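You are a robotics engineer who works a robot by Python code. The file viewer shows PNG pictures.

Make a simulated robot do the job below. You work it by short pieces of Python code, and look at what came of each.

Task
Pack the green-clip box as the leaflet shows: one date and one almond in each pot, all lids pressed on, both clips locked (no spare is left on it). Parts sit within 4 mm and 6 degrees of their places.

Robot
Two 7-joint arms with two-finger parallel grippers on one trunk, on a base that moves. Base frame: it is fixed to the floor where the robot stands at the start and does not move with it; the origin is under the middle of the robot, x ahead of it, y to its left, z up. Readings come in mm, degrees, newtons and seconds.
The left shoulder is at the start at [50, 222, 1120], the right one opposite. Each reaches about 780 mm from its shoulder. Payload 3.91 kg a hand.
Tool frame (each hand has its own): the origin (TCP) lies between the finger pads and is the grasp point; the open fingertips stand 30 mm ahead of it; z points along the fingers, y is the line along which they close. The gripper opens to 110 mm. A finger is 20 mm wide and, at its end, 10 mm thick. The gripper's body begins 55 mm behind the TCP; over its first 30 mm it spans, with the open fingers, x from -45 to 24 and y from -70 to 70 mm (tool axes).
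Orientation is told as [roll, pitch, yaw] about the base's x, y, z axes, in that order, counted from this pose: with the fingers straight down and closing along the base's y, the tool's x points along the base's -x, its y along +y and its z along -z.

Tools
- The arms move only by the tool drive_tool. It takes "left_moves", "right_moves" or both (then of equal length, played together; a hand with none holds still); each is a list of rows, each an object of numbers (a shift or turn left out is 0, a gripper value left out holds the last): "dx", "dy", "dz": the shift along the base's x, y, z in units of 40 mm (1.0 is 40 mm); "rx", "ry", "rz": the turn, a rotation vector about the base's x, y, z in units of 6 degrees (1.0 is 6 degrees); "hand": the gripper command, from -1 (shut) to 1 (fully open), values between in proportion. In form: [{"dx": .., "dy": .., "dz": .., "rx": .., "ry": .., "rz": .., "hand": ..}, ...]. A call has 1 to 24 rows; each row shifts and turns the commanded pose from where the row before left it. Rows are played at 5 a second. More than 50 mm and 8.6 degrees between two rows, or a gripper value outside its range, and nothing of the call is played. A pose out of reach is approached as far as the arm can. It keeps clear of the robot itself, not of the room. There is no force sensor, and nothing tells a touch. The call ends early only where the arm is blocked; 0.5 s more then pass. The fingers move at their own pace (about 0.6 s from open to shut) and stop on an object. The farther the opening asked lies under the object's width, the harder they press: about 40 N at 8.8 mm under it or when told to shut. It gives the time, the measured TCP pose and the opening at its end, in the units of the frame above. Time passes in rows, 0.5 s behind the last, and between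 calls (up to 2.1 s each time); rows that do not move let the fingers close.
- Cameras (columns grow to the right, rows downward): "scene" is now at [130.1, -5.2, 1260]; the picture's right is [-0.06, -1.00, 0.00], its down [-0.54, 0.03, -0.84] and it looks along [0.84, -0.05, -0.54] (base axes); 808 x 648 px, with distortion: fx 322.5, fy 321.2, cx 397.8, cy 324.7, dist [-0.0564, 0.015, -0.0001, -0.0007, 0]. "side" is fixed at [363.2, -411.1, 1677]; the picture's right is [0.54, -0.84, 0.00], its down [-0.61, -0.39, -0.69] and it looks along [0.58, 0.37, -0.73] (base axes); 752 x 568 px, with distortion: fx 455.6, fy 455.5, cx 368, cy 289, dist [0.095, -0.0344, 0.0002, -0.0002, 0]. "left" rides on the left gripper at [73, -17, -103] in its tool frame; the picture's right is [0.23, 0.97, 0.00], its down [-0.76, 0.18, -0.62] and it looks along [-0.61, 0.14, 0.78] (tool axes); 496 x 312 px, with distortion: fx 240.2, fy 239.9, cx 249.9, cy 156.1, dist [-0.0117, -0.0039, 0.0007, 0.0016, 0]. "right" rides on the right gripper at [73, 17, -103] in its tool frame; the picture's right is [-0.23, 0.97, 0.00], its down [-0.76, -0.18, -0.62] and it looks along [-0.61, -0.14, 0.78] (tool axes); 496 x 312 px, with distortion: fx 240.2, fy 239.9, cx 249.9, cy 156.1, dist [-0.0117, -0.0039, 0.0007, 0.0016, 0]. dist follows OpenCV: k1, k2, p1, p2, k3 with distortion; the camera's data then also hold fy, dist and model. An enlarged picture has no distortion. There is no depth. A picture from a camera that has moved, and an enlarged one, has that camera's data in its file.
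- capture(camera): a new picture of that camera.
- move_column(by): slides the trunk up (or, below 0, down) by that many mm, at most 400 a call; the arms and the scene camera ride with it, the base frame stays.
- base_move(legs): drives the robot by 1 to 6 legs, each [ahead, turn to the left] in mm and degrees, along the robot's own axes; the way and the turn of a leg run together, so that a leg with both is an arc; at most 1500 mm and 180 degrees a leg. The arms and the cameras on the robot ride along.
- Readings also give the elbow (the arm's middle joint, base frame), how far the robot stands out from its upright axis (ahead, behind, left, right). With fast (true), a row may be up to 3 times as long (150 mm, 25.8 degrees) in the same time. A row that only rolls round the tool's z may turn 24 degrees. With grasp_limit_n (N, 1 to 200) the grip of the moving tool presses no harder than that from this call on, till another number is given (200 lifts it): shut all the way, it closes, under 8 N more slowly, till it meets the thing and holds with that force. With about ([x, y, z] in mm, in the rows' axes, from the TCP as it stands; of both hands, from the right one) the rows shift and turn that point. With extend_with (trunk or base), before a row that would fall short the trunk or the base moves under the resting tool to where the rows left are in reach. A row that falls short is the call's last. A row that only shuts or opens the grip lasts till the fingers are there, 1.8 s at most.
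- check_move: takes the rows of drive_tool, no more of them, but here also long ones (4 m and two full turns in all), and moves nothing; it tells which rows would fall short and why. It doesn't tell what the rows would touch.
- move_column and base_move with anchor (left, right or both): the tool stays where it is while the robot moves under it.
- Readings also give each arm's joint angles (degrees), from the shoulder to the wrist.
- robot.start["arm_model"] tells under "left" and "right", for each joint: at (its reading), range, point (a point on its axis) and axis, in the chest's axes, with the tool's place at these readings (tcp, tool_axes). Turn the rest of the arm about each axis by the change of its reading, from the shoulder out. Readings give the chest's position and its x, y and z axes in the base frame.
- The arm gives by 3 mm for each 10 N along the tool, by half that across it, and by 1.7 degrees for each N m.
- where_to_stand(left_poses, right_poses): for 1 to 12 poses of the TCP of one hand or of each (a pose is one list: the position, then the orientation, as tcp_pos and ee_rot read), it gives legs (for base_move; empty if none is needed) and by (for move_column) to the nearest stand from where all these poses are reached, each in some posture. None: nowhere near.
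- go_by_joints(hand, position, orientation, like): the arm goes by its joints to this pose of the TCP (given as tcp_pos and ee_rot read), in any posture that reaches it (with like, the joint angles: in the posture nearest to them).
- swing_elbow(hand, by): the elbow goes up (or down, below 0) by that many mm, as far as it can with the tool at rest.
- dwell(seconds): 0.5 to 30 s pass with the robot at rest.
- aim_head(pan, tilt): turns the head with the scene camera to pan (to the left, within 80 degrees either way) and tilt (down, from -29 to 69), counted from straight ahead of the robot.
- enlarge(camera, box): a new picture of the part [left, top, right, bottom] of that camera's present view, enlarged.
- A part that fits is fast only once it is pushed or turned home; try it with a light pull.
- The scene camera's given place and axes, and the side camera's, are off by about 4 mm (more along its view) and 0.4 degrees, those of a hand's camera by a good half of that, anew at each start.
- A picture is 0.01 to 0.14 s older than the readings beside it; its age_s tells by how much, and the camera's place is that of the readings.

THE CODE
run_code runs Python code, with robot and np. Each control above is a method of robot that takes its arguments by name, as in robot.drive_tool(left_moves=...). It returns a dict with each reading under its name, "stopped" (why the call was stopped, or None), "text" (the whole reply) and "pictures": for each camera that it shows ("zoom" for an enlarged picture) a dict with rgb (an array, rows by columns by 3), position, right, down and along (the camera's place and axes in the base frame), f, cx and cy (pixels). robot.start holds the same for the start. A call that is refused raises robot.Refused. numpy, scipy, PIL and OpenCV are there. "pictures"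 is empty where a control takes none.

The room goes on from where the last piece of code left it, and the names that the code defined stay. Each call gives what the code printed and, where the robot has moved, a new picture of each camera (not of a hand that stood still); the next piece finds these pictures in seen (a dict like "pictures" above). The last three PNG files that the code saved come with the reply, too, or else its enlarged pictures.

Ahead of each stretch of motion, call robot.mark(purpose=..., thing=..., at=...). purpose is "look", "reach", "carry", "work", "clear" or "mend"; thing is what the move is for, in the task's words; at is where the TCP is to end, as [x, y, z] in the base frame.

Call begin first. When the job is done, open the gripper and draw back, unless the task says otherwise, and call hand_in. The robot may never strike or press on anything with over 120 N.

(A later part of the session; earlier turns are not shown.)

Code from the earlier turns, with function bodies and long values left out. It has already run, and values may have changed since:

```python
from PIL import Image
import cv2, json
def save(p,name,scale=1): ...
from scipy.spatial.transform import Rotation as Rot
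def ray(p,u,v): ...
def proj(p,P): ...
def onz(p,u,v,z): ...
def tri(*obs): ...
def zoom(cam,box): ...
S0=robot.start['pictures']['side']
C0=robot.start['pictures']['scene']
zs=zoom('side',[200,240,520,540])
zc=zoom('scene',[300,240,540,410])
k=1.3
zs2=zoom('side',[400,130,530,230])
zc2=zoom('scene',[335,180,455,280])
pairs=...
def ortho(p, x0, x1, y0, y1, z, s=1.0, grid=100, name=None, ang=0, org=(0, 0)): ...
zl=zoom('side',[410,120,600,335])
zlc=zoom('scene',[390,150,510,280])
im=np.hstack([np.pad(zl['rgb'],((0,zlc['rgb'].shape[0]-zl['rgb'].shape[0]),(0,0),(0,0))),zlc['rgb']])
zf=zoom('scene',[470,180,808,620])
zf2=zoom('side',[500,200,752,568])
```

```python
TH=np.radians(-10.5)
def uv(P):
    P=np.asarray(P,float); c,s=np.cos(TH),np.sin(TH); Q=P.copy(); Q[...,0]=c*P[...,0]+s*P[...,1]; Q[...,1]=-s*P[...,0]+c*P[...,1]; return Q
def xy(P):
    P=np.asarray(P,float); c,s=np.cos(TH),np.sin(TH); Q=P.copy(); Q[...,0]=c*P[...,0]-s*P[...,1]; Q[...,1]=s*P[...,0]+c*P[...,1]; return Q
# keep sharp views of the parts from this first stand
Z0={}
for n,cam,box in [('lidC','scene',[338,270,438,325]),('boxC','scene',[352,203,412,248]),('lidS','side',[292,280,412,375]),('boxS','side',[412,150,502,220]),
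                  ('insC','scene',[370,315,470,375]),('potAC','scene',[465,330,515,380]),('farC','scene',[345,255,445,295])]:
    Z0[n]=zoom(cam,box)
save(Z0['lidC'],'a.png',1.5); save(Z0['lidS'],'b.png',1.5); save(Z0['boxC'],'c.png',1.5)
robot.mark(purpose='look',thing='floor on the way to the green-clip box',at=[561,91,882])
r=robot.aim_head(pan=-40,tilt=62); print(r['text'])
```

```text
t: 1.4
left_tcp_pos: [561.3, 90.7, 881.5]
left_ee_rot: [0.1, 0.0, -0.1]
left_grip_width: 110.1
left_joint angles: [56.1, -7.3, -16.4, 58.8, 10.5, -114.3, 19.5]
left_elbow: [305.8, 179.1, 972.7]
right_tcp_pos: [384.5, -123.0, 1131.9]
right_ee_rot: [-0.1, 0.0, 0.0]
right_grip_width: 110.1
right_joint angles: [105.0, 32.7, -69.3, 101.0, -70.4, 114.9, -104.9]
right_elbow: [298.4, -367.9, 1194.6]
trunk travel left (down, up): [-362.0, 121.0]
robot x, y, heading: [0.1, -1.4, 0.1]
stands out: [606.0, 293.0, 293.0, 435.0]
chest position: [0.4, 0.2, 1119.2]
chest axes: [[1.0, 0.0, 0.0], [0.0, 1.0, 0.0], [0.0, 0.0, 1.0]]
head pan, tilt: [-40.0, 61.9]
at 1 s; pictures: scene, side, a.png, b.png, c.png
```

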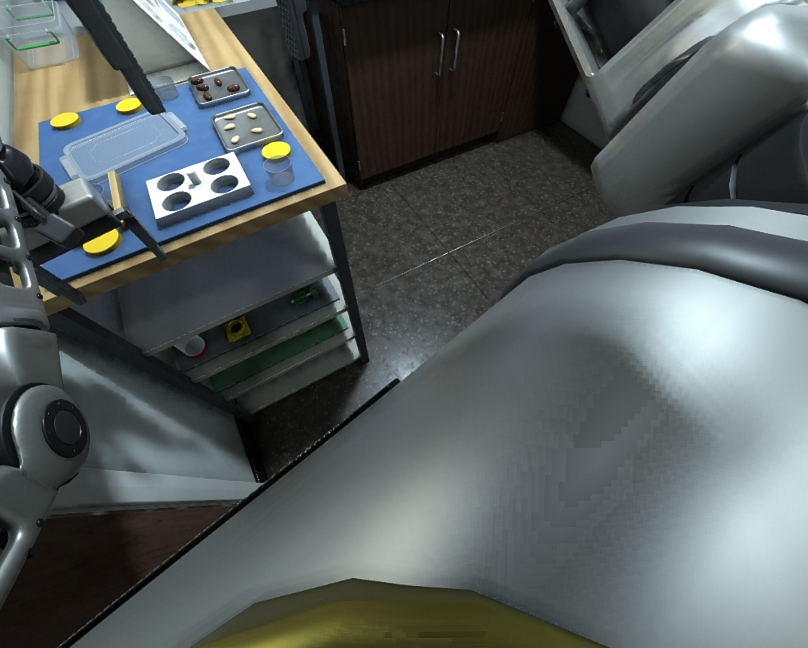

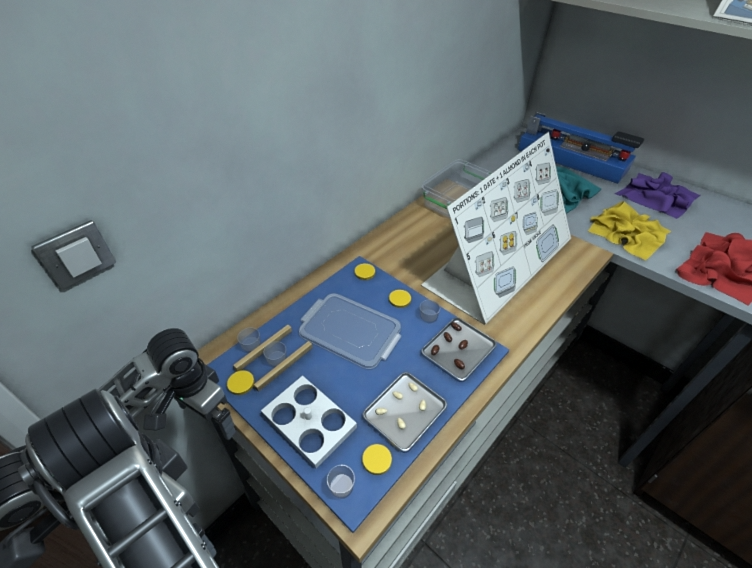

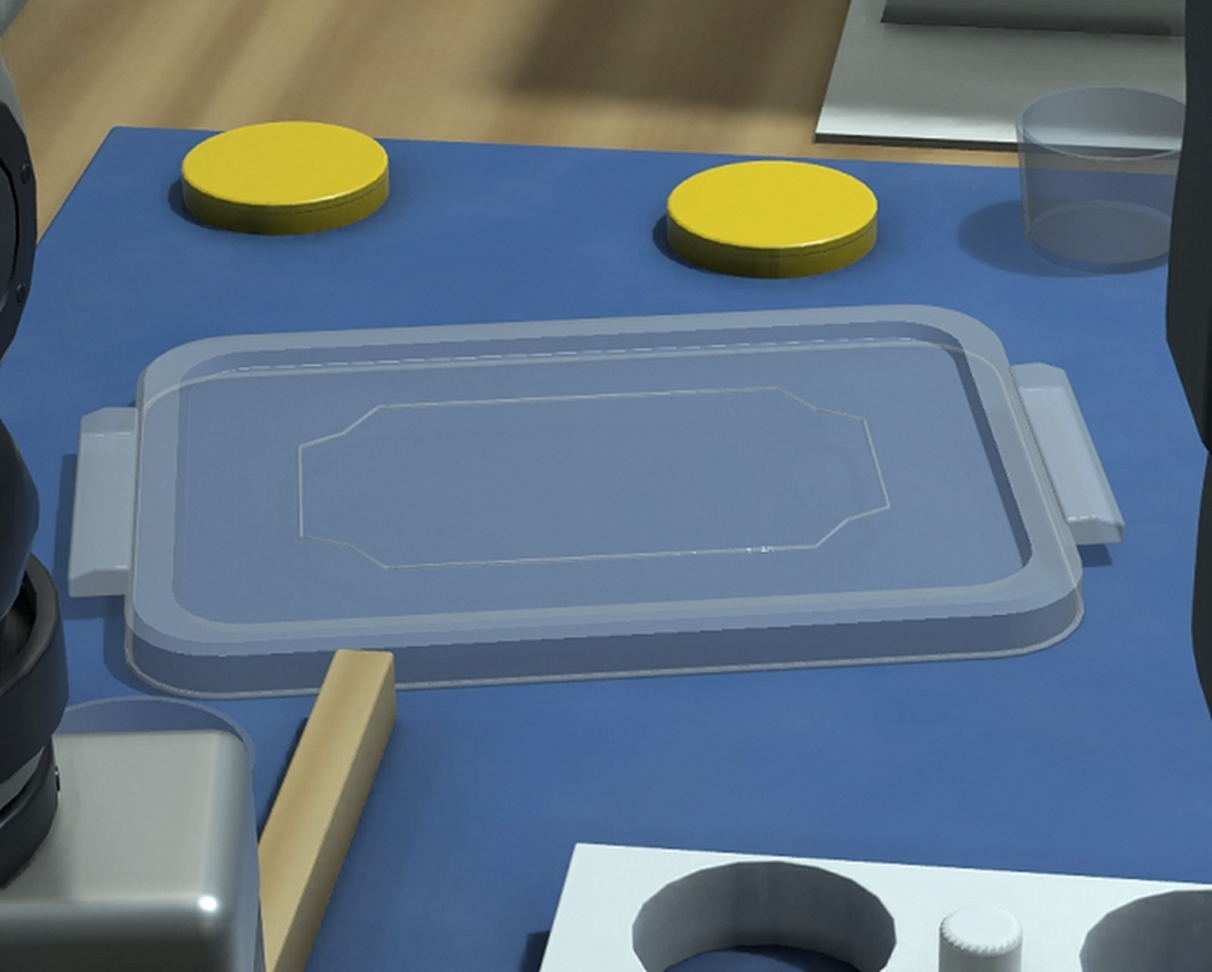

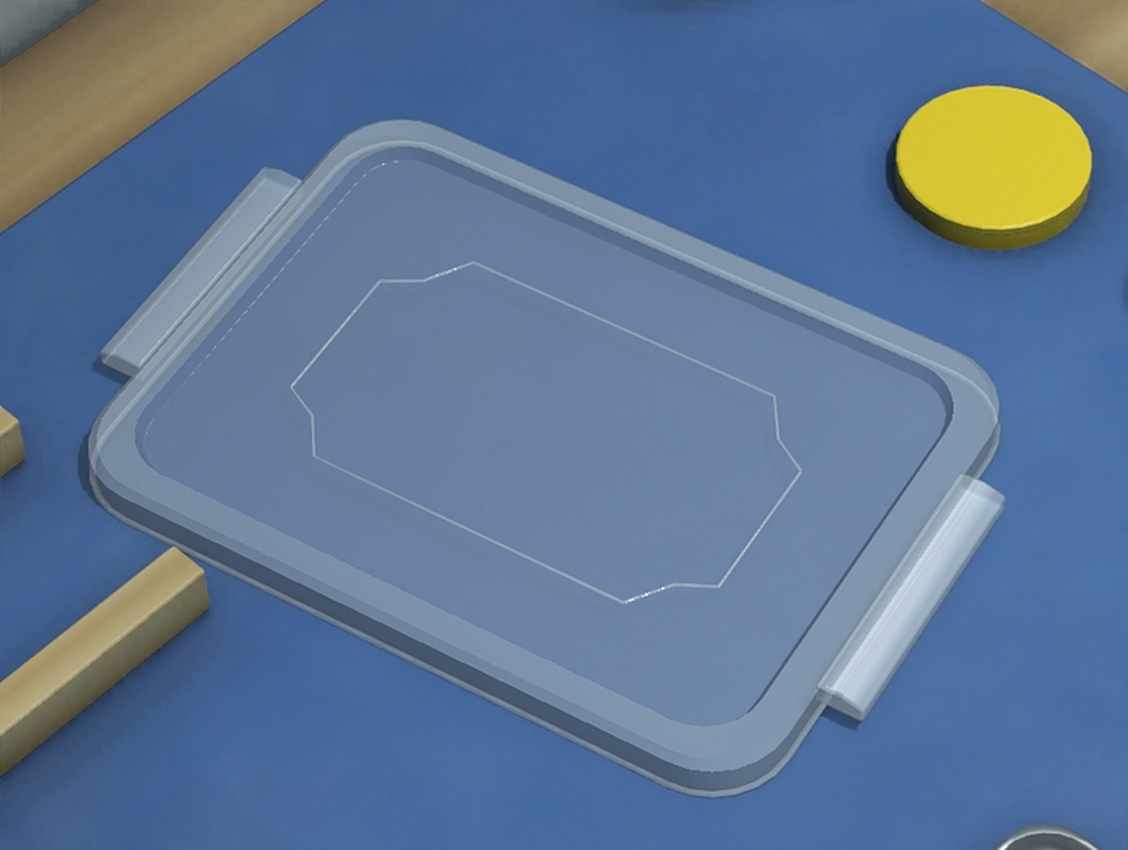

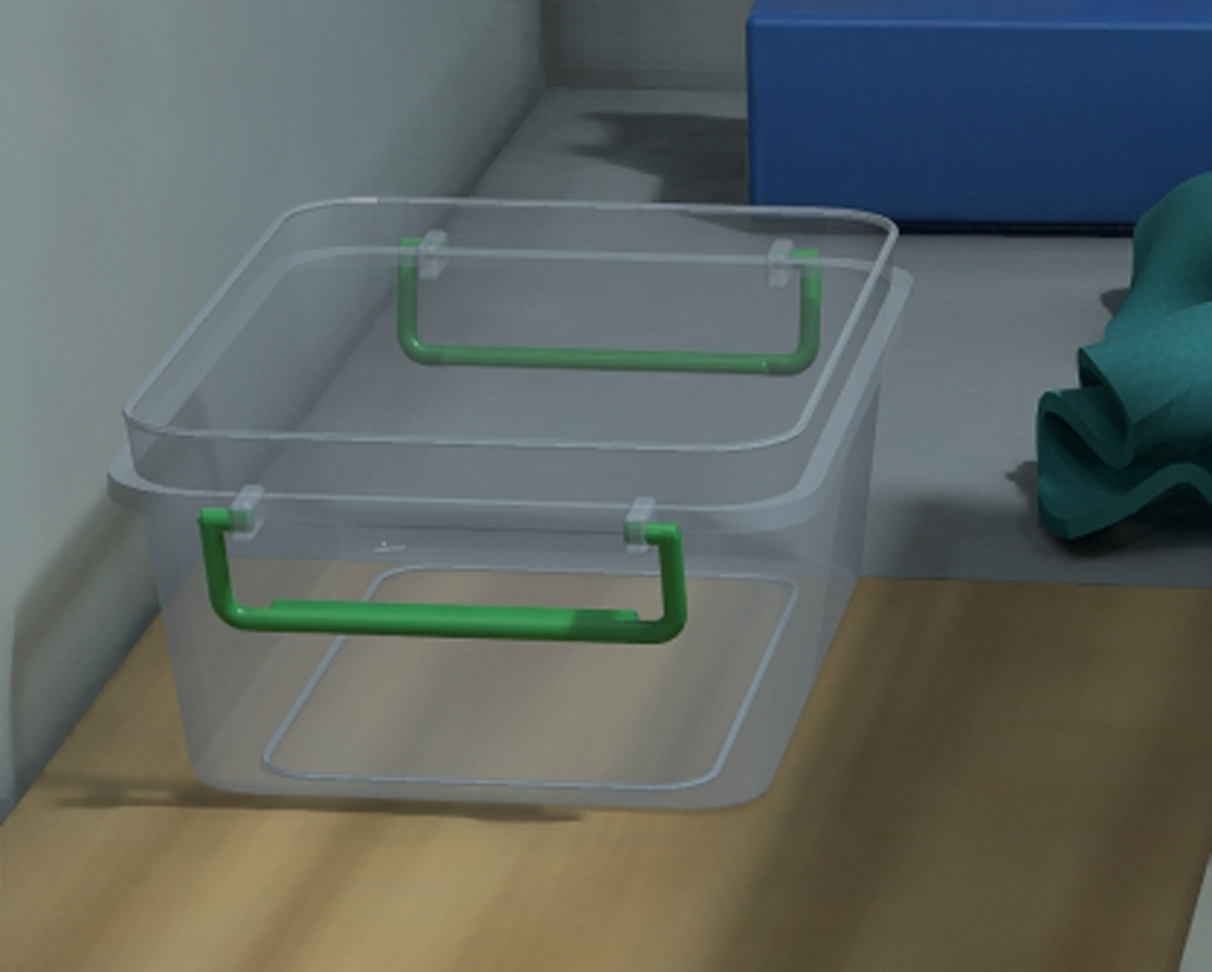

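```python
from scipy.optimize import least_squares
AM=robot.start['arm_model']
R0=np.diag([-1.,1,-1])
def rpy2R(rpy): return Rot.from_euler('xyz',rpy,degrees=True).as_matrix()@R0
def R2rpy(R): return Rot.from_matrix(R@R0.T).as_euler('xyz',degrees=True)
def Rz(a): return Rot.from_euler('z',a,degrees=True).as_matrix()
def Rax(ax,a): ax=np.asarray(ax,float); return Rot.from_rotvec(ax/np.linalg.norm(ax)*np.radians(a)).as_matrix()
def _rod(a,t):
    K=np.array([[0,-a[2],a[1]],[a[2],0,-a[0]],[-a[1],a[0],0]]); return np.eye(3)+np.sin(t)*K+(1-np.cos(t))*K@K
_M={h:dict(at=np.array(AM[h]['at']),pt=np.array(AM[h]['point']),ax=np.array([np.array(a)/np.linalg.norm(a) for a in AM[h]['axis']]),tcp=np.array(AM[h]['tcp']),T=np.array(AM[h]['tool_axes']).T,rng=np.array(AM[h]['range'])) for h in ('left','right')}
def fk(h,q):
    m=_M[h]; R=np.eye(3); t=np.zeros(3); pts=[]
    for i in range(7):
        pts.append(R@m['pt'][i]+t)
        Ri=_rod(m['ax'][i],np.radians(q[i]-m['at'][i])); ti=m['pt'][i]-Ri@m['pt'][i]
        t=R@ti+t; R=R@Ri
    return R@m['tcp']+t, R@m['T'], np.array(pts)
def ik(h,P,R,q0,elbow=None,w=0.02,margin=3):
    m=_M[h]; lo=m['rng'][:,0]+margin; hi=m['rng'][:,1]-margin
    def f(q):
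        p,Rr,pts=fk(h,q); e=[p-P,200*Rot.from_matrix(Rr@R.T).as_rotvec()]
        e.append(w*(pts[3]-elbow) if elbow is not None else 0.003*(q-q0))
        return np.concatenate(e)
    s=least_squares(f,np.clip(q0,lo+.01,hi-.01),bounds=(lo,hi),max_nfev=80)
    return s.x,np.linalg.norm(s.fun[:6])
for h in ('left','right'):
    p,R,pts=fk(h,_M[h]['at']); print(h,p,np.linalg.norm(pts[3]-pts[1]),np.linalg.norm(pts[5]-pts[3]))
    for e in (2,5,10,20,30,40):
        q=_M[h]['at'].copy(); q[3]=e; pts=fk(h,q)[2]; print(e,round(np.linalg.norm(pts[5]-pts[1]),1),end='; ')
    print(); print(fk(h,np.zeros(7)))
C1=seen['scene']
ortho(C1,-300,1700,-1900,500,0,0.45,grid=200,name='a.png')
save(Z0['boxS'],'b.png',1.5)
print('leg',uv(onz(C1,366,362,0)),uv(onz(C0,468,572,0)))
print('cab',uv(onz(C1,362,190,0)),uv(onz(C1,530,130,0)),uv(onz(C1,560,122,0)),uv(onz(C1,595,145,0)))
```

```text
left [ 561.3   91.7 -238. ] 298.2629879820827 288.74963203439756
2 586.3; 5 586.8; 10 586.9; 20 583.7; 30 576.0; 40 564.0; 
(array([  49.9,  222.2, -775.7]), array([[-1., -0., -0.],
       [-0.,  1.,  0.],
       [ 0.,  0., -1.]]), array([[  50. ,  157.8,    0. ],
       [  50. ,  222.2,    0. ],
       [  50. ,  222.3,  -89.3],
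       [  69.9,  222.2, -297.6],
       [  50. ,  222.2, -389.8],
       [  49.9,  222.2, -585.7],
       [  49.9,  222.2, -640.7]]))
right [ 384.6 -122.4   11.9] 298.2623006683882 288.69075149716866
2 586.2; 5 586.8; 10 586.8; 20 583.6; 30 576.0; 40 564.0; 
(array([  50.1, -222.3, -775.6]), array([[-1., -0.,  0.],
       [-0.,  1., -0.],
       [-0., -0., -1.]]), array([[  50. , -157.8,    0. ],
       [  50. , -222.2,    0. ],
       [  50. , -222.2,  -89.4],
       [  70. , -222.2, -297.6],
       [  50. , -222.3, -389.7],
       [  50. , -222.3, -585.6],
       [  50.1, -222.3, -640.6]]))
leg [ 575.8 -148.3    0. ] [ 581.5 -160.6    0. ]
cab [1506.2 -591.8    0. ] [ 1505.1 -1823.8     0. ] [ 1483.  -2074.5     0. ] [ 1181.2 -2092.7     0. ]
at 1 s; pictures: a.png, b.png
```

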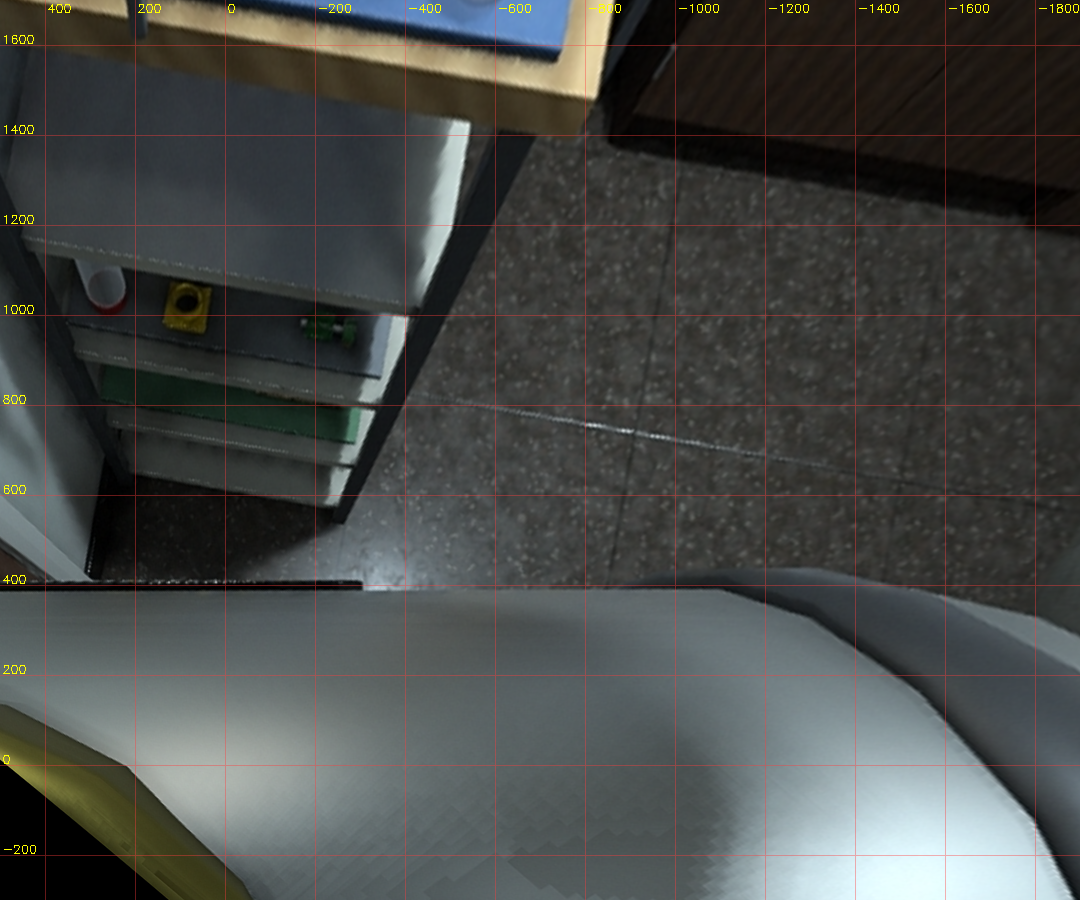

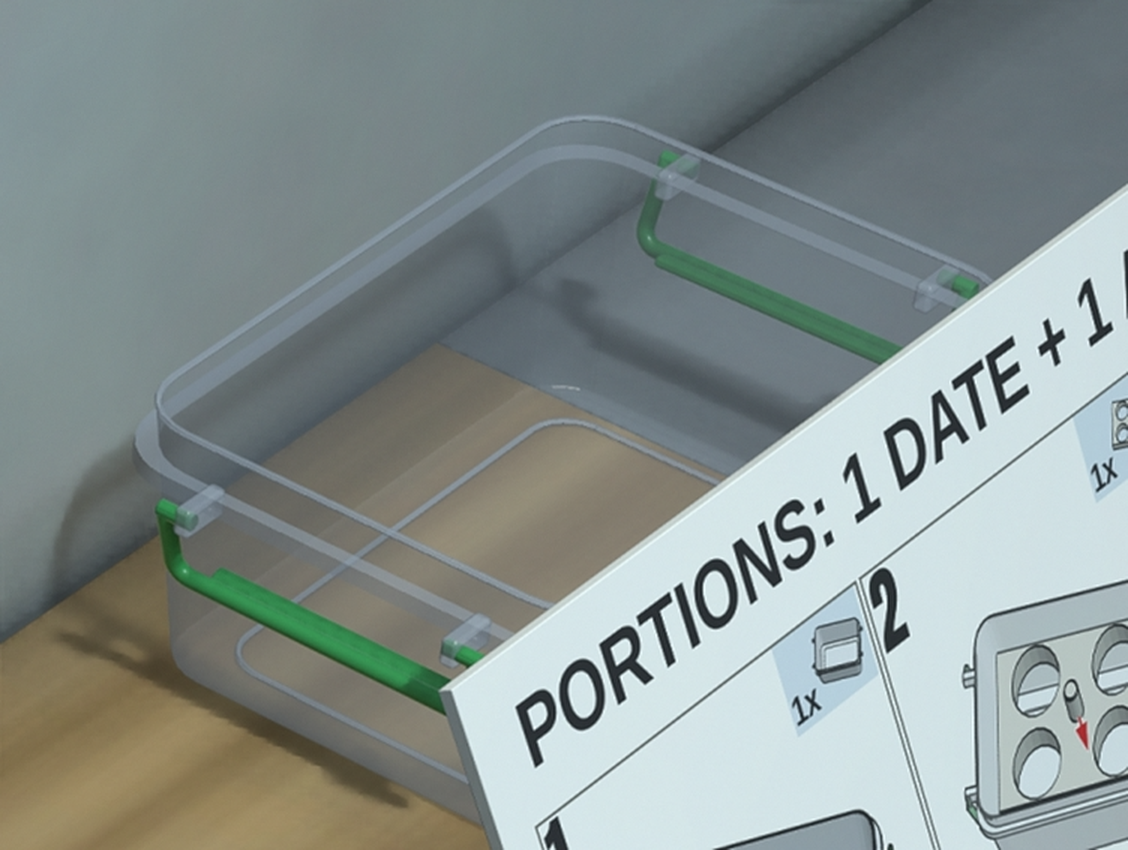

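```python
P,e=tri((zf2,835/1.4,598/1.4),(zf,571/1.4,383/1.4)); print('hinge',uv(P),e)
for n,px in {'topL':(700,152),'topR':(1100,168)}.items():
    for z in (860,880,900): print(n,z,uv(onz(zf,px[0]/1.4,px[1]/1.4,z)))
for z in (600,700,800): print('handle',z,uv(onz(zf,838/1.4,232/1.4,z)))
print('counter leg',uv(onz(zf2,770/1.4,572/1.4,0)))
print('grey front',uv(onz(zf2,770/1.4,125/1.4,838)),uv(onz(zf2,1050/1.4,255/1.4,838)))
print('table edge',uv(onz(zf2,205/1.4,782/1.4,838)),uv(onz(zf2,500/1.4,412/1.4,838)),uv(onz(zf2,756/1.4,119/1.4,838)))
print('wall',uv(onz(zf2,2/1.4,228/1.4,838)),uv(onz(zf2,320/1.4,4/1.4,838)))
def rrect_sd(Q,L,W,r):
    q=np.abs(Q)-np.array([L/2-r,W/2-r]); return np.linalg.norm(np.maximum(q,0),axis=-1)+np.minimum(q.max(-1),0)-r
def fit_rim(obs,x0,fix={}):
    names=['x','y','a','L','W','r','z']
    free=[i for i,n in enumerate(names) if n not in fix]
    def full(p):
        x=np.array(x0,float); x[free]=p
        for n,v in fix.items(): x[names.index(n)]=v
        return x
    def f(p):
        x=full(p); out=[]
        for cam,k,pts in obs:
            Q=np.array([onz(cam,a/k,b/k,x[6]) for a,b in pts])[:,:2]-x[:2]
            Q=Q@Rz(x[2])[:2,:2]; out.append(rrect_sd(Q,x[3],x[4],x[5]))
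        return np.concatenate(out)
    s=least_squares(f,np.array(x0,float)[free]); return full(s.x),s.fun
oc=(Z0['boxC'],1.5,[(200,433),(450,440),(720,447),(350,200),(600,205),(830,210),(135,400),(200,315),(275,220),(812,420),(855,325),(895,240),(140,425),(785,440),(305,205),(885,218)])
os_=(Z0['boxS'],1.5,[(175,374),(350,258),(540,130),(200,445),(370,525),(540,605),(650,131),(800,198),(970,272),(157,405),(590,117)])
for ob in ([oc,os_],):
    x,res=fit_rim(ob,[1505,-5,-10,190,135,15,915]); print(x,uv(x[:2]),res)
x,res=fit_rim([oc],[1505,-5,-10,190,135,15,915],{'z':915}); print(x,uv(x[:2]))
x,res=fit_rim([os_],[1505,-5,-10,190,135,15,915],{'z':915,'W':137}); print(x,uv(x[:2]))
```

```text
hinge [1498.8 -593.8  162.6] [2.8, 2.8]
topL 860 [1337.3 -611.1  860. ]
topL 880 [1276.9 -579.6  880. ]
topL 900 [1216.5 -548.1  900. ]
topR 860 [ 1339.2 -1266.7   860. ]
topR 880 [ 1278.6 -1202.4   880. ]
topR 900 [ 1218.1 -1138.2   900. ]
handle 600 [ 1590.5 -1105.3   600. ]
handle 700 [1369. -935.  700.]
handle 800 [1147.5 -764.7  800. ]
counter leg [1580.8 -526.6    0. ]
grey front [1555.6 -204.3  838. ] [1557.5 -511.4  838. ]
table edge [ 567.7 -191.6  838. ] [ 984.6 -181.   838. ] [1554.6 -187.2  838. ]
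wall [809.4 350.9 838. ] [1373.7  356.9  838. ]
[1493.8   -4.3   -9.5  187.6  130.5   14.4  916.6] [1469.6  268. ] [ 0.8  0.4 -0.4 -0.   0.   1.1  4.3  4.7  4.7 -0.  -0.1  0.2  3.2 -1.
  2.5 -0.2 -3.7 -5.2 -6.3  0.2 -0.1  1.3  1.  -0.3  0.6 -4.4 -3.4]
[1500.3   -2.1   -9.3  189.   135.7   17.   915. ] [1475.6  271.4]
[1494.8  -11.5  -10.2  187.9  137.    17.3  915. ] [1471.9  261.1]
at 1 s; pictures: none, as the robot has not moved
```

```python
from scipy.spatial.transform import Slerp
from scipy.ndimage import gaussian_filter1d
ST=dict(robot.start)
def upd(r):
    for k,v in r.items():
        if k not in('pictures',): ST[k]=v
    return r
def pose(h): return np.array(ST[h+'_tcp_pos'],float), rpy2R(ST[h+'_ee_rot'])
def g2h(w): return float(np.clip(w/55.-1,-1,1))
def show(r=None,hs=('left','right')):
    r=r or ST
    print('t',r['t'],'stopped',r['stopped'],'base',r['robot x, y, heading'],'chest z',r['chest position'][2])
    for h in hs: print(' ',h,r[h+'_tcp_pos'],'uv',uv(r[h+'_tcp_pos'])[:2],r[h+'_ee_rot'],'w',r[h+'_grip_width'],'q',r[h+'_joint angles'],'elb',uv(r[h+'_elbow']))
def plan(P0,Rs,wps,vmax=44,amax=22,vend=6,n=None,blend=25,wmax=7.8):
    """wps: list of (P,R or None,width or None[,vmax]); returns sampled poses, with rounded corners and eased speed"""
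    Ps=[np.array(P0,float)];RR=[Rs];G=[None];V=[]
    for w in wps:
        Ps.append(np.array(w[0],float)); RR.append(RR[-1] if w[1] is None else w[1]); G.append(w[2] if len(w)>2 else None); V.append(w[3] if len(w)>3 else vmax)
    seg=[max(np.linalg.norm(Ps[i+1]-Ps[i]),np.degrees(Rot.from_matrix(RR[i+1]@RR[i].T).magnitude())*vmax/wmax,1e-3) for i in range(len(wps))]
    S=np.r_[0,np.cumsum(seg)]; s=np.linspace(0,S[-1],max(int(S[-1]*2),20)); ds=s[1]-s[0]
    Pa=np.array(Ps); P=np.c_[[np.interp(s,S,Pa[:,k]) for k in range(3)]].T
    for i in range(1,len(wps)):   # round the corner
        b=min(blend,seg[i-1]*.45,seg[i]*.45); m=np.abs(s-S[i])<b
        if b>1 and m.any():
            A=np.array([np.interp(S[i]-b,S,Pa[:,k]) for k in range(3)]);B=np.array([np.interp(S[i]+b,S,Pa[:,k]) for k in range(3)]);t=((s[m]-S[i]+b)/(2*b))[:,None]
            P[m]=(1-t)**2*A+2*t*(1-t)*Pa[i]+t*t*B
    v=np.array(V,float)[np.clip(np.searchsorted(S,s,side='right')-1,0,len(V)-1)]
    v[0]=min(v[0],10); v[-1]=min(v[-1],vend)
    for i in range(1,len(s)): v[i]=min(v[i],np.sqrt(v[i-1]**2+2*amax*ds))
    for i in range(len(s)-2,-1,-1): v[i]=min(v[i],np.sqrt(v[i+1]**2+1.2*amax*ds))
    T=np.r_[0,np.cumsum(ds/((v[1:]+v[:-1])/2))]
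    N=n or max(1,int(np.ceil(T[-1]))); sk=np.interp(np.linspace(0,T[-1],N+1),T,s)
    Pk=np.c_[[np.interp(sk,s,P[:,k]) for k in range(3)]].T
    Rk=Slerp(S,Rot.from_matrix(np.array(RR)))(np.clip(sk,0,S[-1])).as_matrix()
    gk=[G[min(max(int(np.searchsorted(S,x-1e-6,side='left')),1),len(G)-1)] for x in sk]
    return Pk,Rk,gk
def rows_of(pl):
    Pk,Rk,gk=pl; out=[]
    for i in range(1,len(Pk)):
        d=(Pk[i]-Pk[i-1])/40; w=np.degrees(Rot.from_matrix(Rk[i]@Rk[i-1].T).as_rotvec())/6
        r=dict(dx=float(d[0]),dy=float(d[1]),dz=float(d[2]),rx=float(w[0]),ry=float(w[1]),rz=float(w[2]))
        if gk[i] is not None: r['hand']=g2h(gk[i])
        out.append(r)
    return out
def mk(left=None,right=None,**kw):
    W={h:w for h,w in(('left',left),('right',right)) if w}
    pls={h:plan(*pose(h),w,**kw) for h,w in W.items()}
    if len(W)==2:
        N=max(len(p[0]) for p in pls.values())-1; kw=dict(kw,n=N); pls={h:plan(*pose(h),w,**kw) for h,w in W.items()}
    return {h+'_moves':rows_of(p) for h,p in pls.items()}
def check(m):
    N=len(next(iter(m.values()))); k=int(np.ceil(N/24))
    def merge(rs):
        out=[]
        for i in range(0,N,k):
            g=rs[i:i+k]; R=Rot.identity()
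            for r in g: R=Rot.from_rotvec(np.radians([r['rx']*6,r['ry']*6,r['rz']*6]))*R
            w=np.degrees(R.as_rotvec())/6
            out.append(dict(dx=sum(r['dx'] for r in g),dy=sum(r['dy'] for r in g),dz=sum(r['dz'] for r in g),rx=float(w[0]),ry=float(w[1]),rz=float(w[2])))
        return out
    r=robot.check_move(**{a:merge(b) for a,b in m.items()}); print(N,'rows:',r['text']); return r
def run(m,**kw):
    N=len(next(iter(m.values()))); k=int(np.ceil(N/24)); c=int(np.ceil(N/k))
    for i in range(0,N,c):
        r=upd(robot.drive_tool(**{a:b[i:i+c] for a,b in m.items()},**kw))
        if r['stopped']: print('STOP',r['text']); break
    show(r,[a[:-6] for a in m]); return r
RD=rpy2R([0,0,0])
m=mk(left=[([550,92,930],None),([430,200,1030],rpy2R([0,0,0]))],right=[([340,-300,980],rpy2R([0,20,0]))])
print(rpy2R([0,20,0])[:,2]); check(m)
```

```text
[-0.3  0.  -0.9]
8 rows: every row is in reach
at 1 s; pictures: scene, side
```

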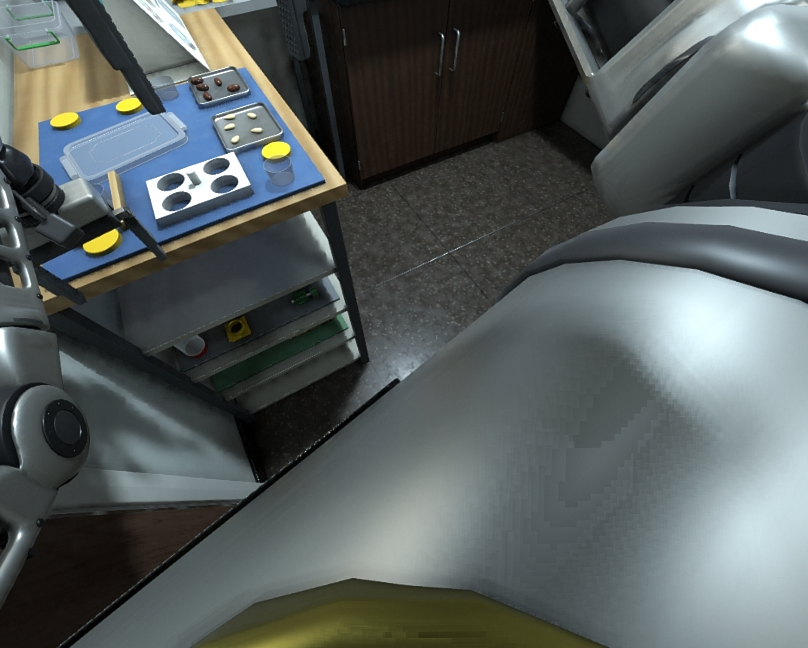

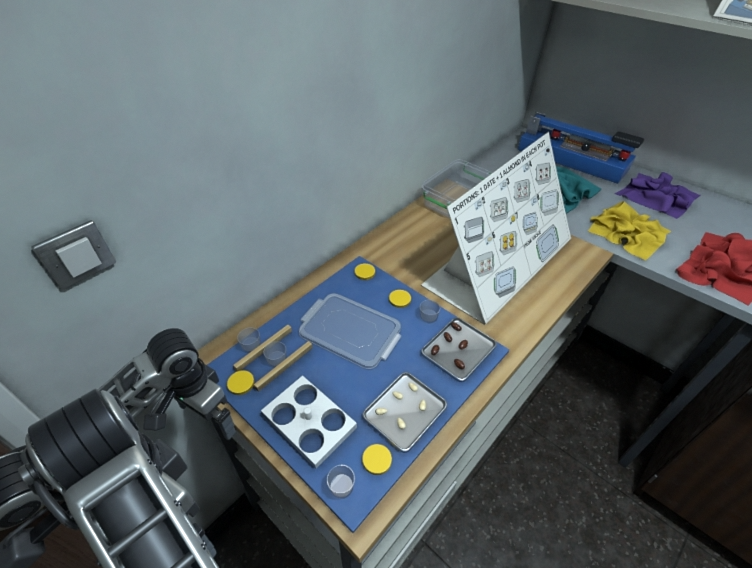

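```python
robot.mark(purpose='reach',thing='green-clip box',at=[1484,-72,905])
r=upd(robot.move_column(by=118)); show(r)
m=mk(right=[([345,-300,1080],rpy2R([0,20,0]))]); r=run(m); print(r['stands out'])
```

```text
t 3.4 stopped None base [0.1, -1.4, 0.1] chest z 1237.1
  left [562.2, 90.8, 999.5] uv [536.2 191.7] [0.1, 0.0, -0.1] w 110.1 q [56.1, -7.3, -16.4, 58.8, 10.5, -114.3, 19.6] elb [ 267.9  232.  1089.1]
  right [384.7, -122.2, 1248.4] uv [400.5 -50. ] [-0.1, 0.0, -0.1] w 110.1 q [105.0, 32.8, -69.4, 101.0, -70.4, 114.8, -104.9] elb [ 362.6 -305.1 1315.9]
t 5.6 stopped None base [0.1, -1.4, 0.1] chest z 1234.0
  right [346.6, -300.5, 1081.0] uv [ 395.6 -232.3] [0.2, 20.1, 0.0] w 110.1 q [98.7, 65.8, -95.8, 109.6, -71.6, 105.1, -134.3] elb [ 272.5 -443.8 1253.4]
[606.0, 293.0, 293.0, 549.0]
at 6 s; pictures: scene, right, left, side
```

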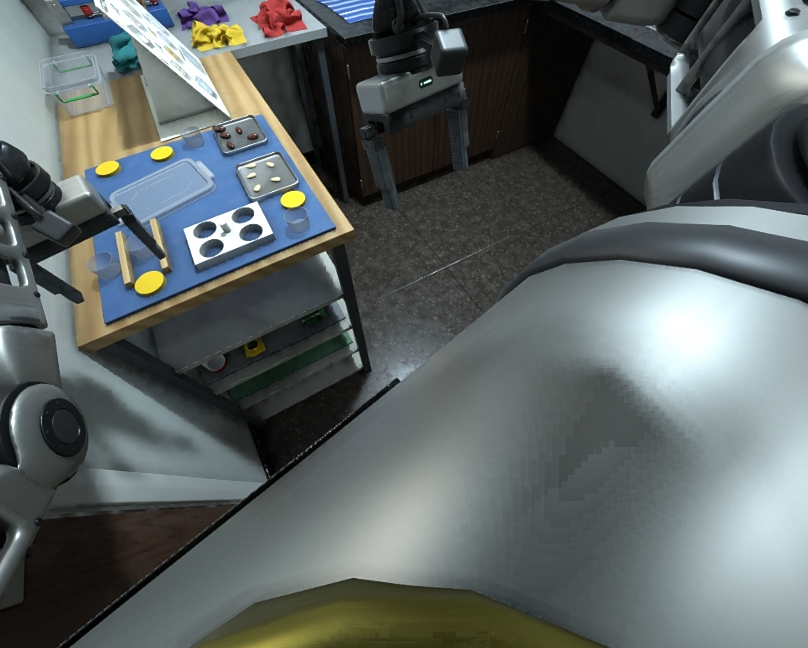

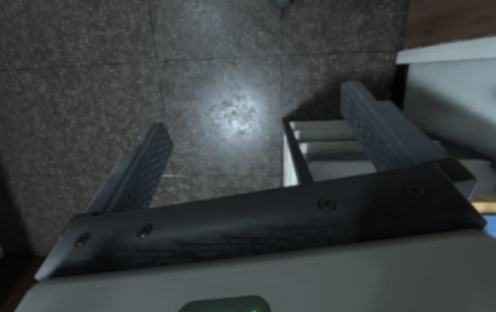

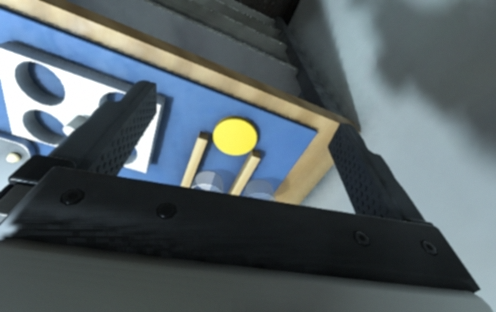

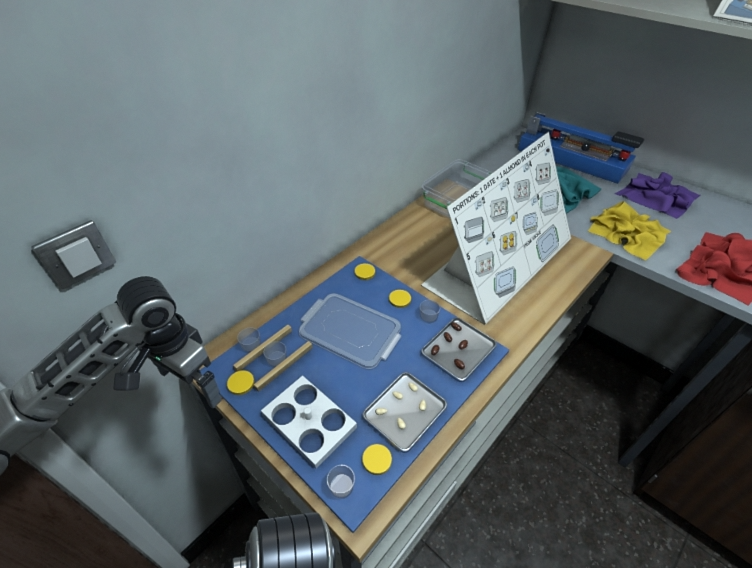

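```python
p=seen['right']; im=cv2.resize(np.asarray(p['rgb']).astype(np.uint8),None,fx=2.5,fy=2.5,interpolation=cv2.INTER_CUBIC)
im=np.clip(im.astype(float)*1.5,0,255).astype(np.uint8)
im=np.pad(im,((200,0),(0,0),(0,0)))
def draw(im,p,P,col,k=1,off=(0,0),closed=False,th=1):
    q=(proj(p,P)+0.5)*k-0.5+np.array(off); cv2.polylines(im,[np.round(q*16).astype(np.int32)],closed,col,th,cv2.LINE_AA,4)
t=np.radians(np.arange(-90,91,5))
for z,c in((0,(255,0,0)),(100,(255,128,0)),(250,(255,255,0))):
    draw(im,p,np.c_[293*np.cos(t),293*np.sin(t),0*t+z],c,2.5,(0,200))
draw(im,p,np.array([[100,-293,100],[293,-293,100],[293,293,100]]),(0,255,0),2.5,(0,200))
Image.fromarray(im).save('a.png')
z=zoom('right',[220,0,340,60]); im=np.clip(z['rgb'].astype(float)*1.6,0,255).astype(np.uint8); Image.fromarray(im).resize((992,624)).save('b.png')
print(onz(p,283,6,0),onz(p,283,6,80),onz(p,283,6,200))
print('leg',uv(onz(p,283,118,0)), 'frame',uv(onz(p,397,58,0)))
Z0['s2']=zoom('scene',[70,90,350,350]); save(Z0['s2'],'c.png',1.4)
```

```text
[  48.4 -170.4    0. ] [  66. -178.   80.] [  92.3 -189.3  200. ]
leg [ 568.7 -153.7    0. ] frame [307.7 350.5   0. ]
at 6 s; pictures: a.png, b.png, c.png
```

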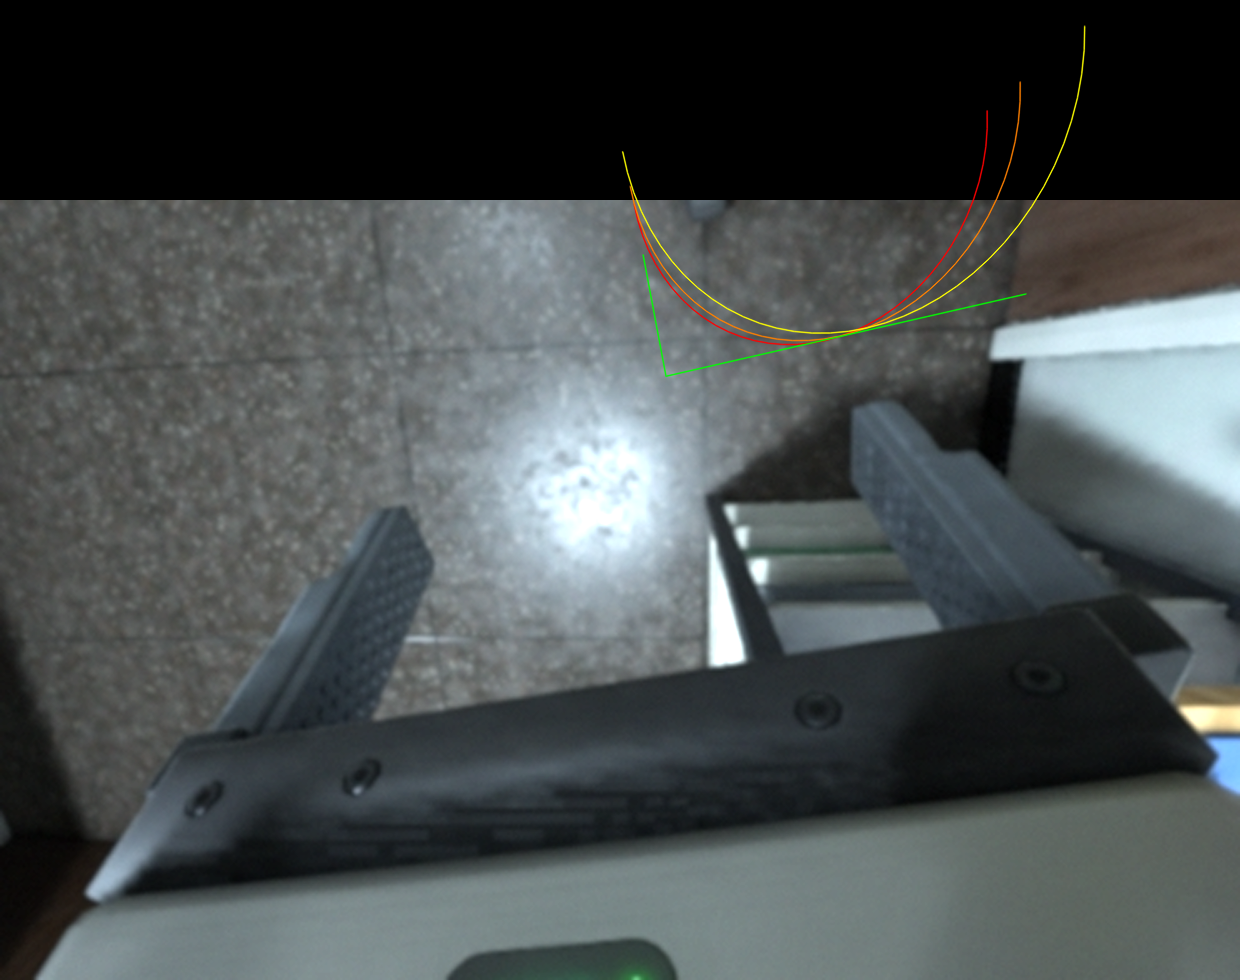

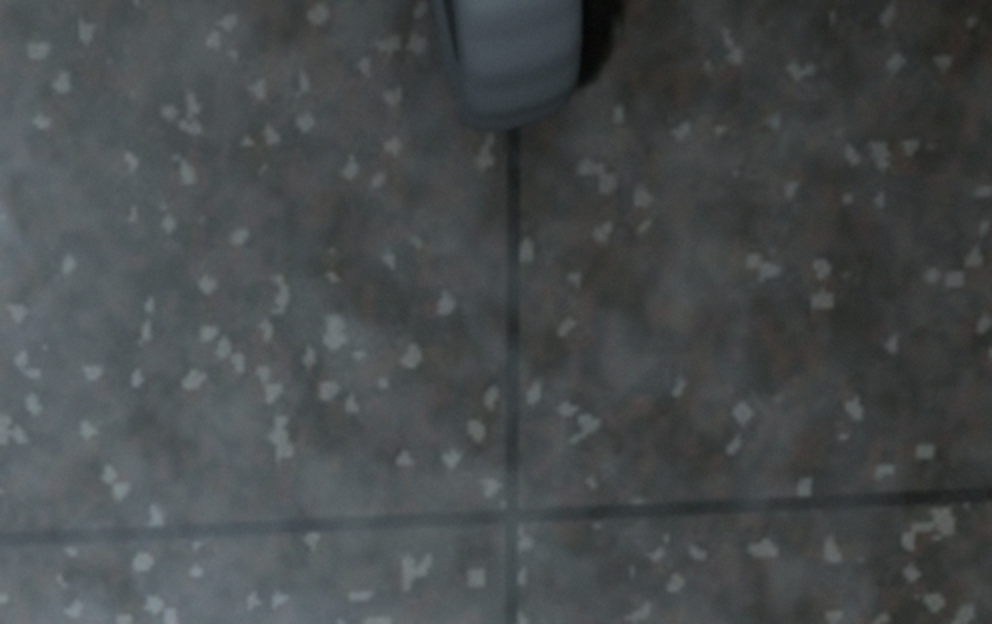

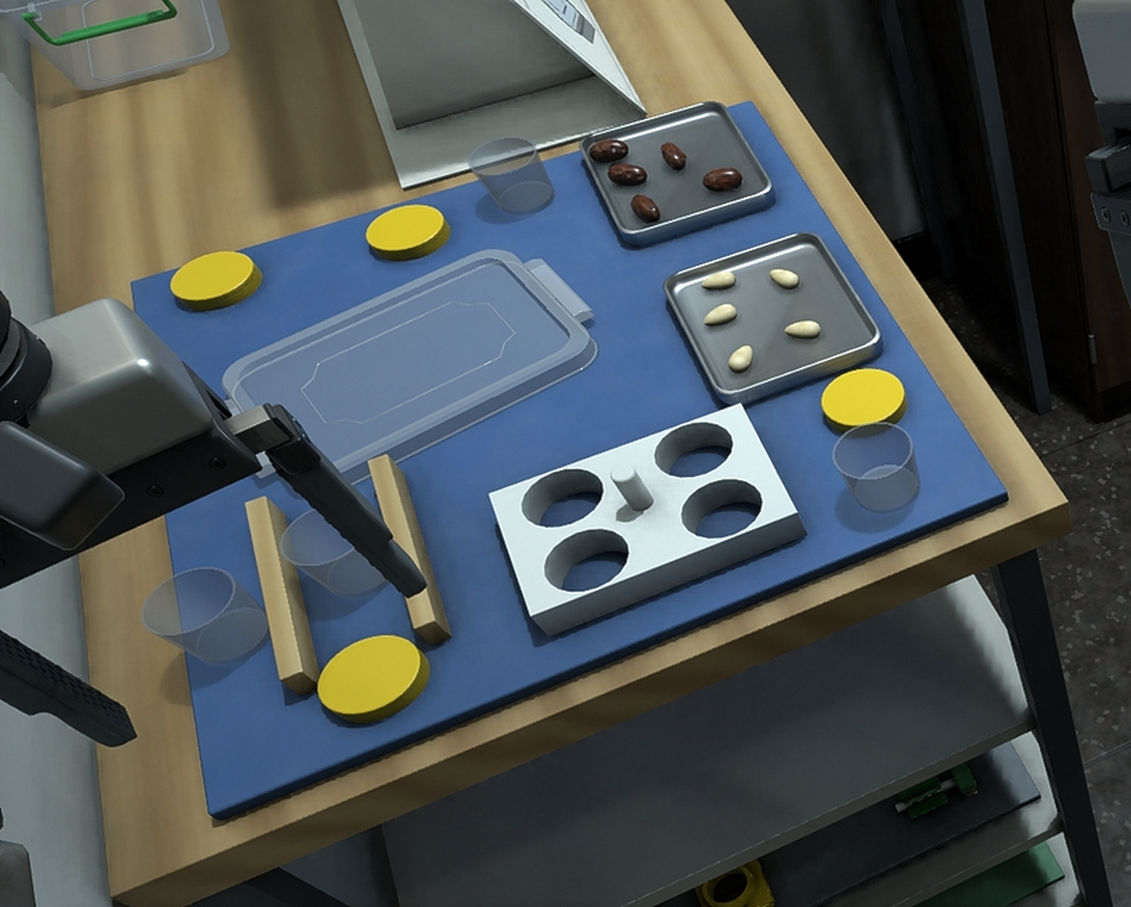

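```python
robot.mark(purpose='look',thing='room for the drive to the green-clip box',at=[562,91,1000])
r=upd(robot.aim_head(pan=-80,tilt=12)); print({k:v for k,v in r['pictures']['scene'].items() if k!='rgb'} if r['pictures'] else None)
```

```text
None
at 7 s; pictures: scene, side
```

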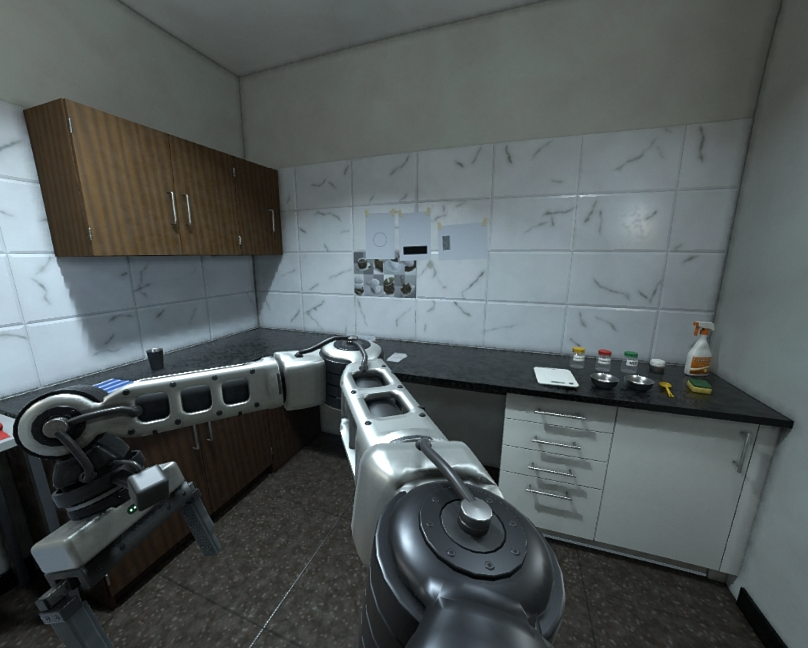

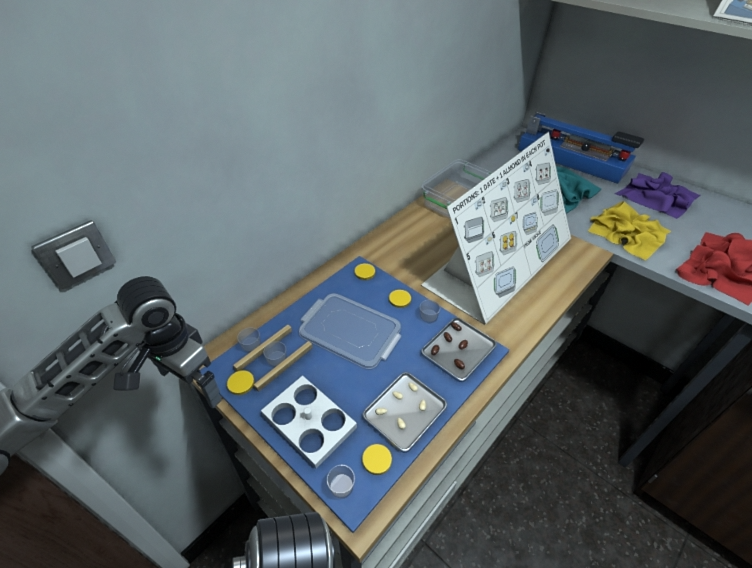

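```python
def basep():
    x,y,h=ST['robot x, y, heading']; return np.r_[uv([x,y]),h+10.5]
def simlegs(legs,b=None):
    u,v,h=basep() if b is None else b; out=[]
    for L,T in legs:
        for i in range(40):
            hm=np.radians(h+T/80); u+=L/40*np.cos(hm); v+=L/40*np.sin(hm); h+=T/40; out.append((u,v,h))
    return np.array(out)
legs=[[148,-70.5],[262,0],[419,60],[230,0]]
tr=simlegs(legs); print(tr[-1], np.min(np.hypot(tr[:,0]-575,tr[:,1]+155)))
robot.mark(purpose='reach',thing='green-clip box',at=[1484,-72,905])
upd(robot.aim_head(pan=40,tilt=32))
t0=ST['t']; r=upd(robot.base_move(legs=legs)); show(r); print(basep(),r['t']-t0, r['stands out'])
```

```text
[ 834.8 -485.     0.1] 324.56354837907566
t 18.9 stopped None base [725.0, -631.6, -10.2] chest z 1234.5
  left [1298.2, -642.3, 1000.2] uv [1393.5 -395. ] [-0.1, 0.0, -10.1] w 110.1 q [56.4, -7.3, -16.3, 59.0, 10.6, -114.8, 19.6] elb [1137.8 -306.9 1085.5]
  right [1016.8, -990.1, 1080.2] uv [1180.2 -788.2] [0.2, 20.1, -10.2] w 110.1 q [98.5, 65.7, -95.6, 109.5, -71.6, 105.1, -134.2] elb [1024.  -972.1 1253.5]
[ 828.  -488.9    0.3] 9.299999999999999 [606.0, 293.0, 293.0, 549.0]
at 19 s; pictures: scene, right, left, side
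```

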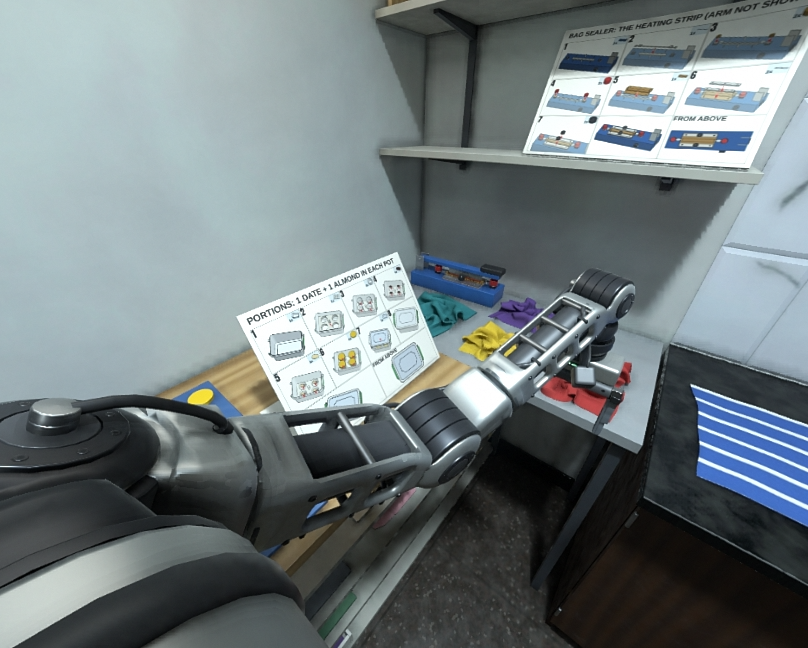

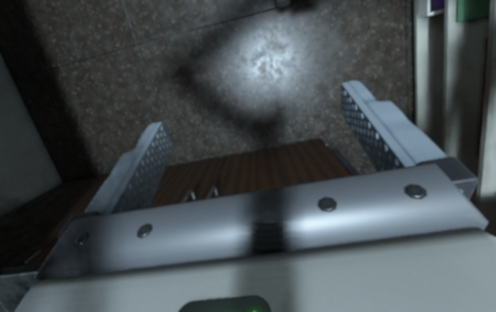

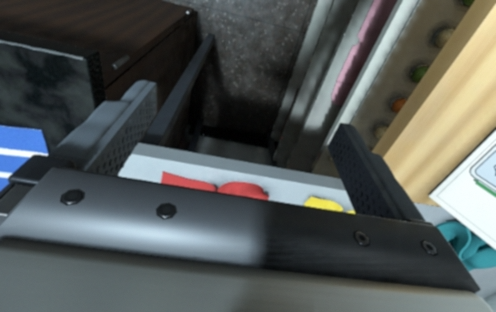

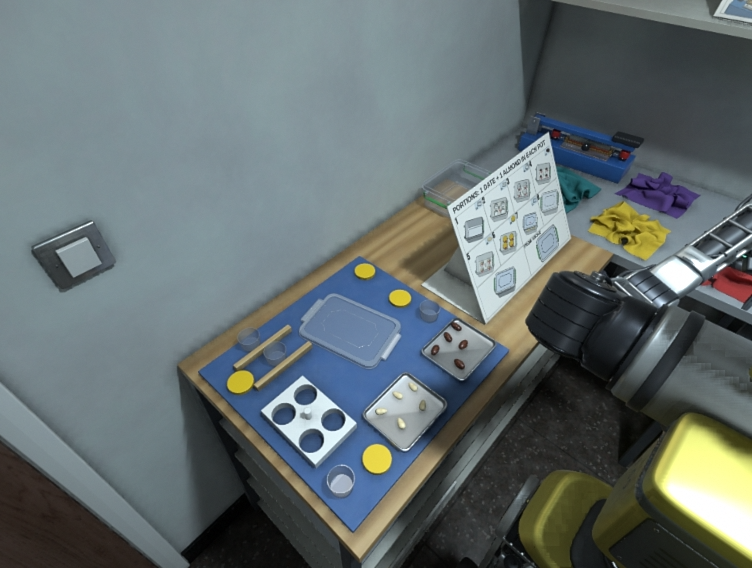

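```python
zb=zoom('side',[440,400,752,568]); im=np.clip(255*(zb['rgb']/255.)**0.6,0,255).astype(np.uint8); im=np.ascontiguousarray(im)
def rob2base(P):
    x,y,h=ST['robot x, y, heading']; return np.asarray(P,float)@Rz(h).T+[x,y,0]
t=np.radians(np.arange(0,361,5))
for z,c in((0,(255,0,0)),(200,(0,255,255))): draw(im,zb,rob2base(np.c_[293*np.cos(t),293*np.sin(t),0*t+z]),c)
draw(im,zb,rob2base([[70,205,80],[-293,205,80],[-293,-205,80]]),(0,255,0))
Image.fromarray(im).resize((1128,850)).save('a.png')
zl2=zoom('scene',[230,245,450,420]); save(zl2,'b.png',1.5)
z=zoom('right',[380,0,496,150]); z2=zoom('left',[280,0,496,180]); z3=zoom('scene',[260,450,500,648])
g=lambda z:np.clip(255*(z['rgb']/255.)**0.6,0,255).astype(np.uint8)
a=np.vstack([g(z),g(z2)]); b=g(z3); H=max(a.shape[0],b.shape[0])
Image.fromarray(np.hstack([np.pad(a,((0,H-a.shape[0]),(0,0),(0,0))),np.pad(b,((0,H-b.shape[0]),(0,0),(0,0)))])).save('c.png')
```

```text
at 19 s; pictures: a.png, b.png, c.png
```

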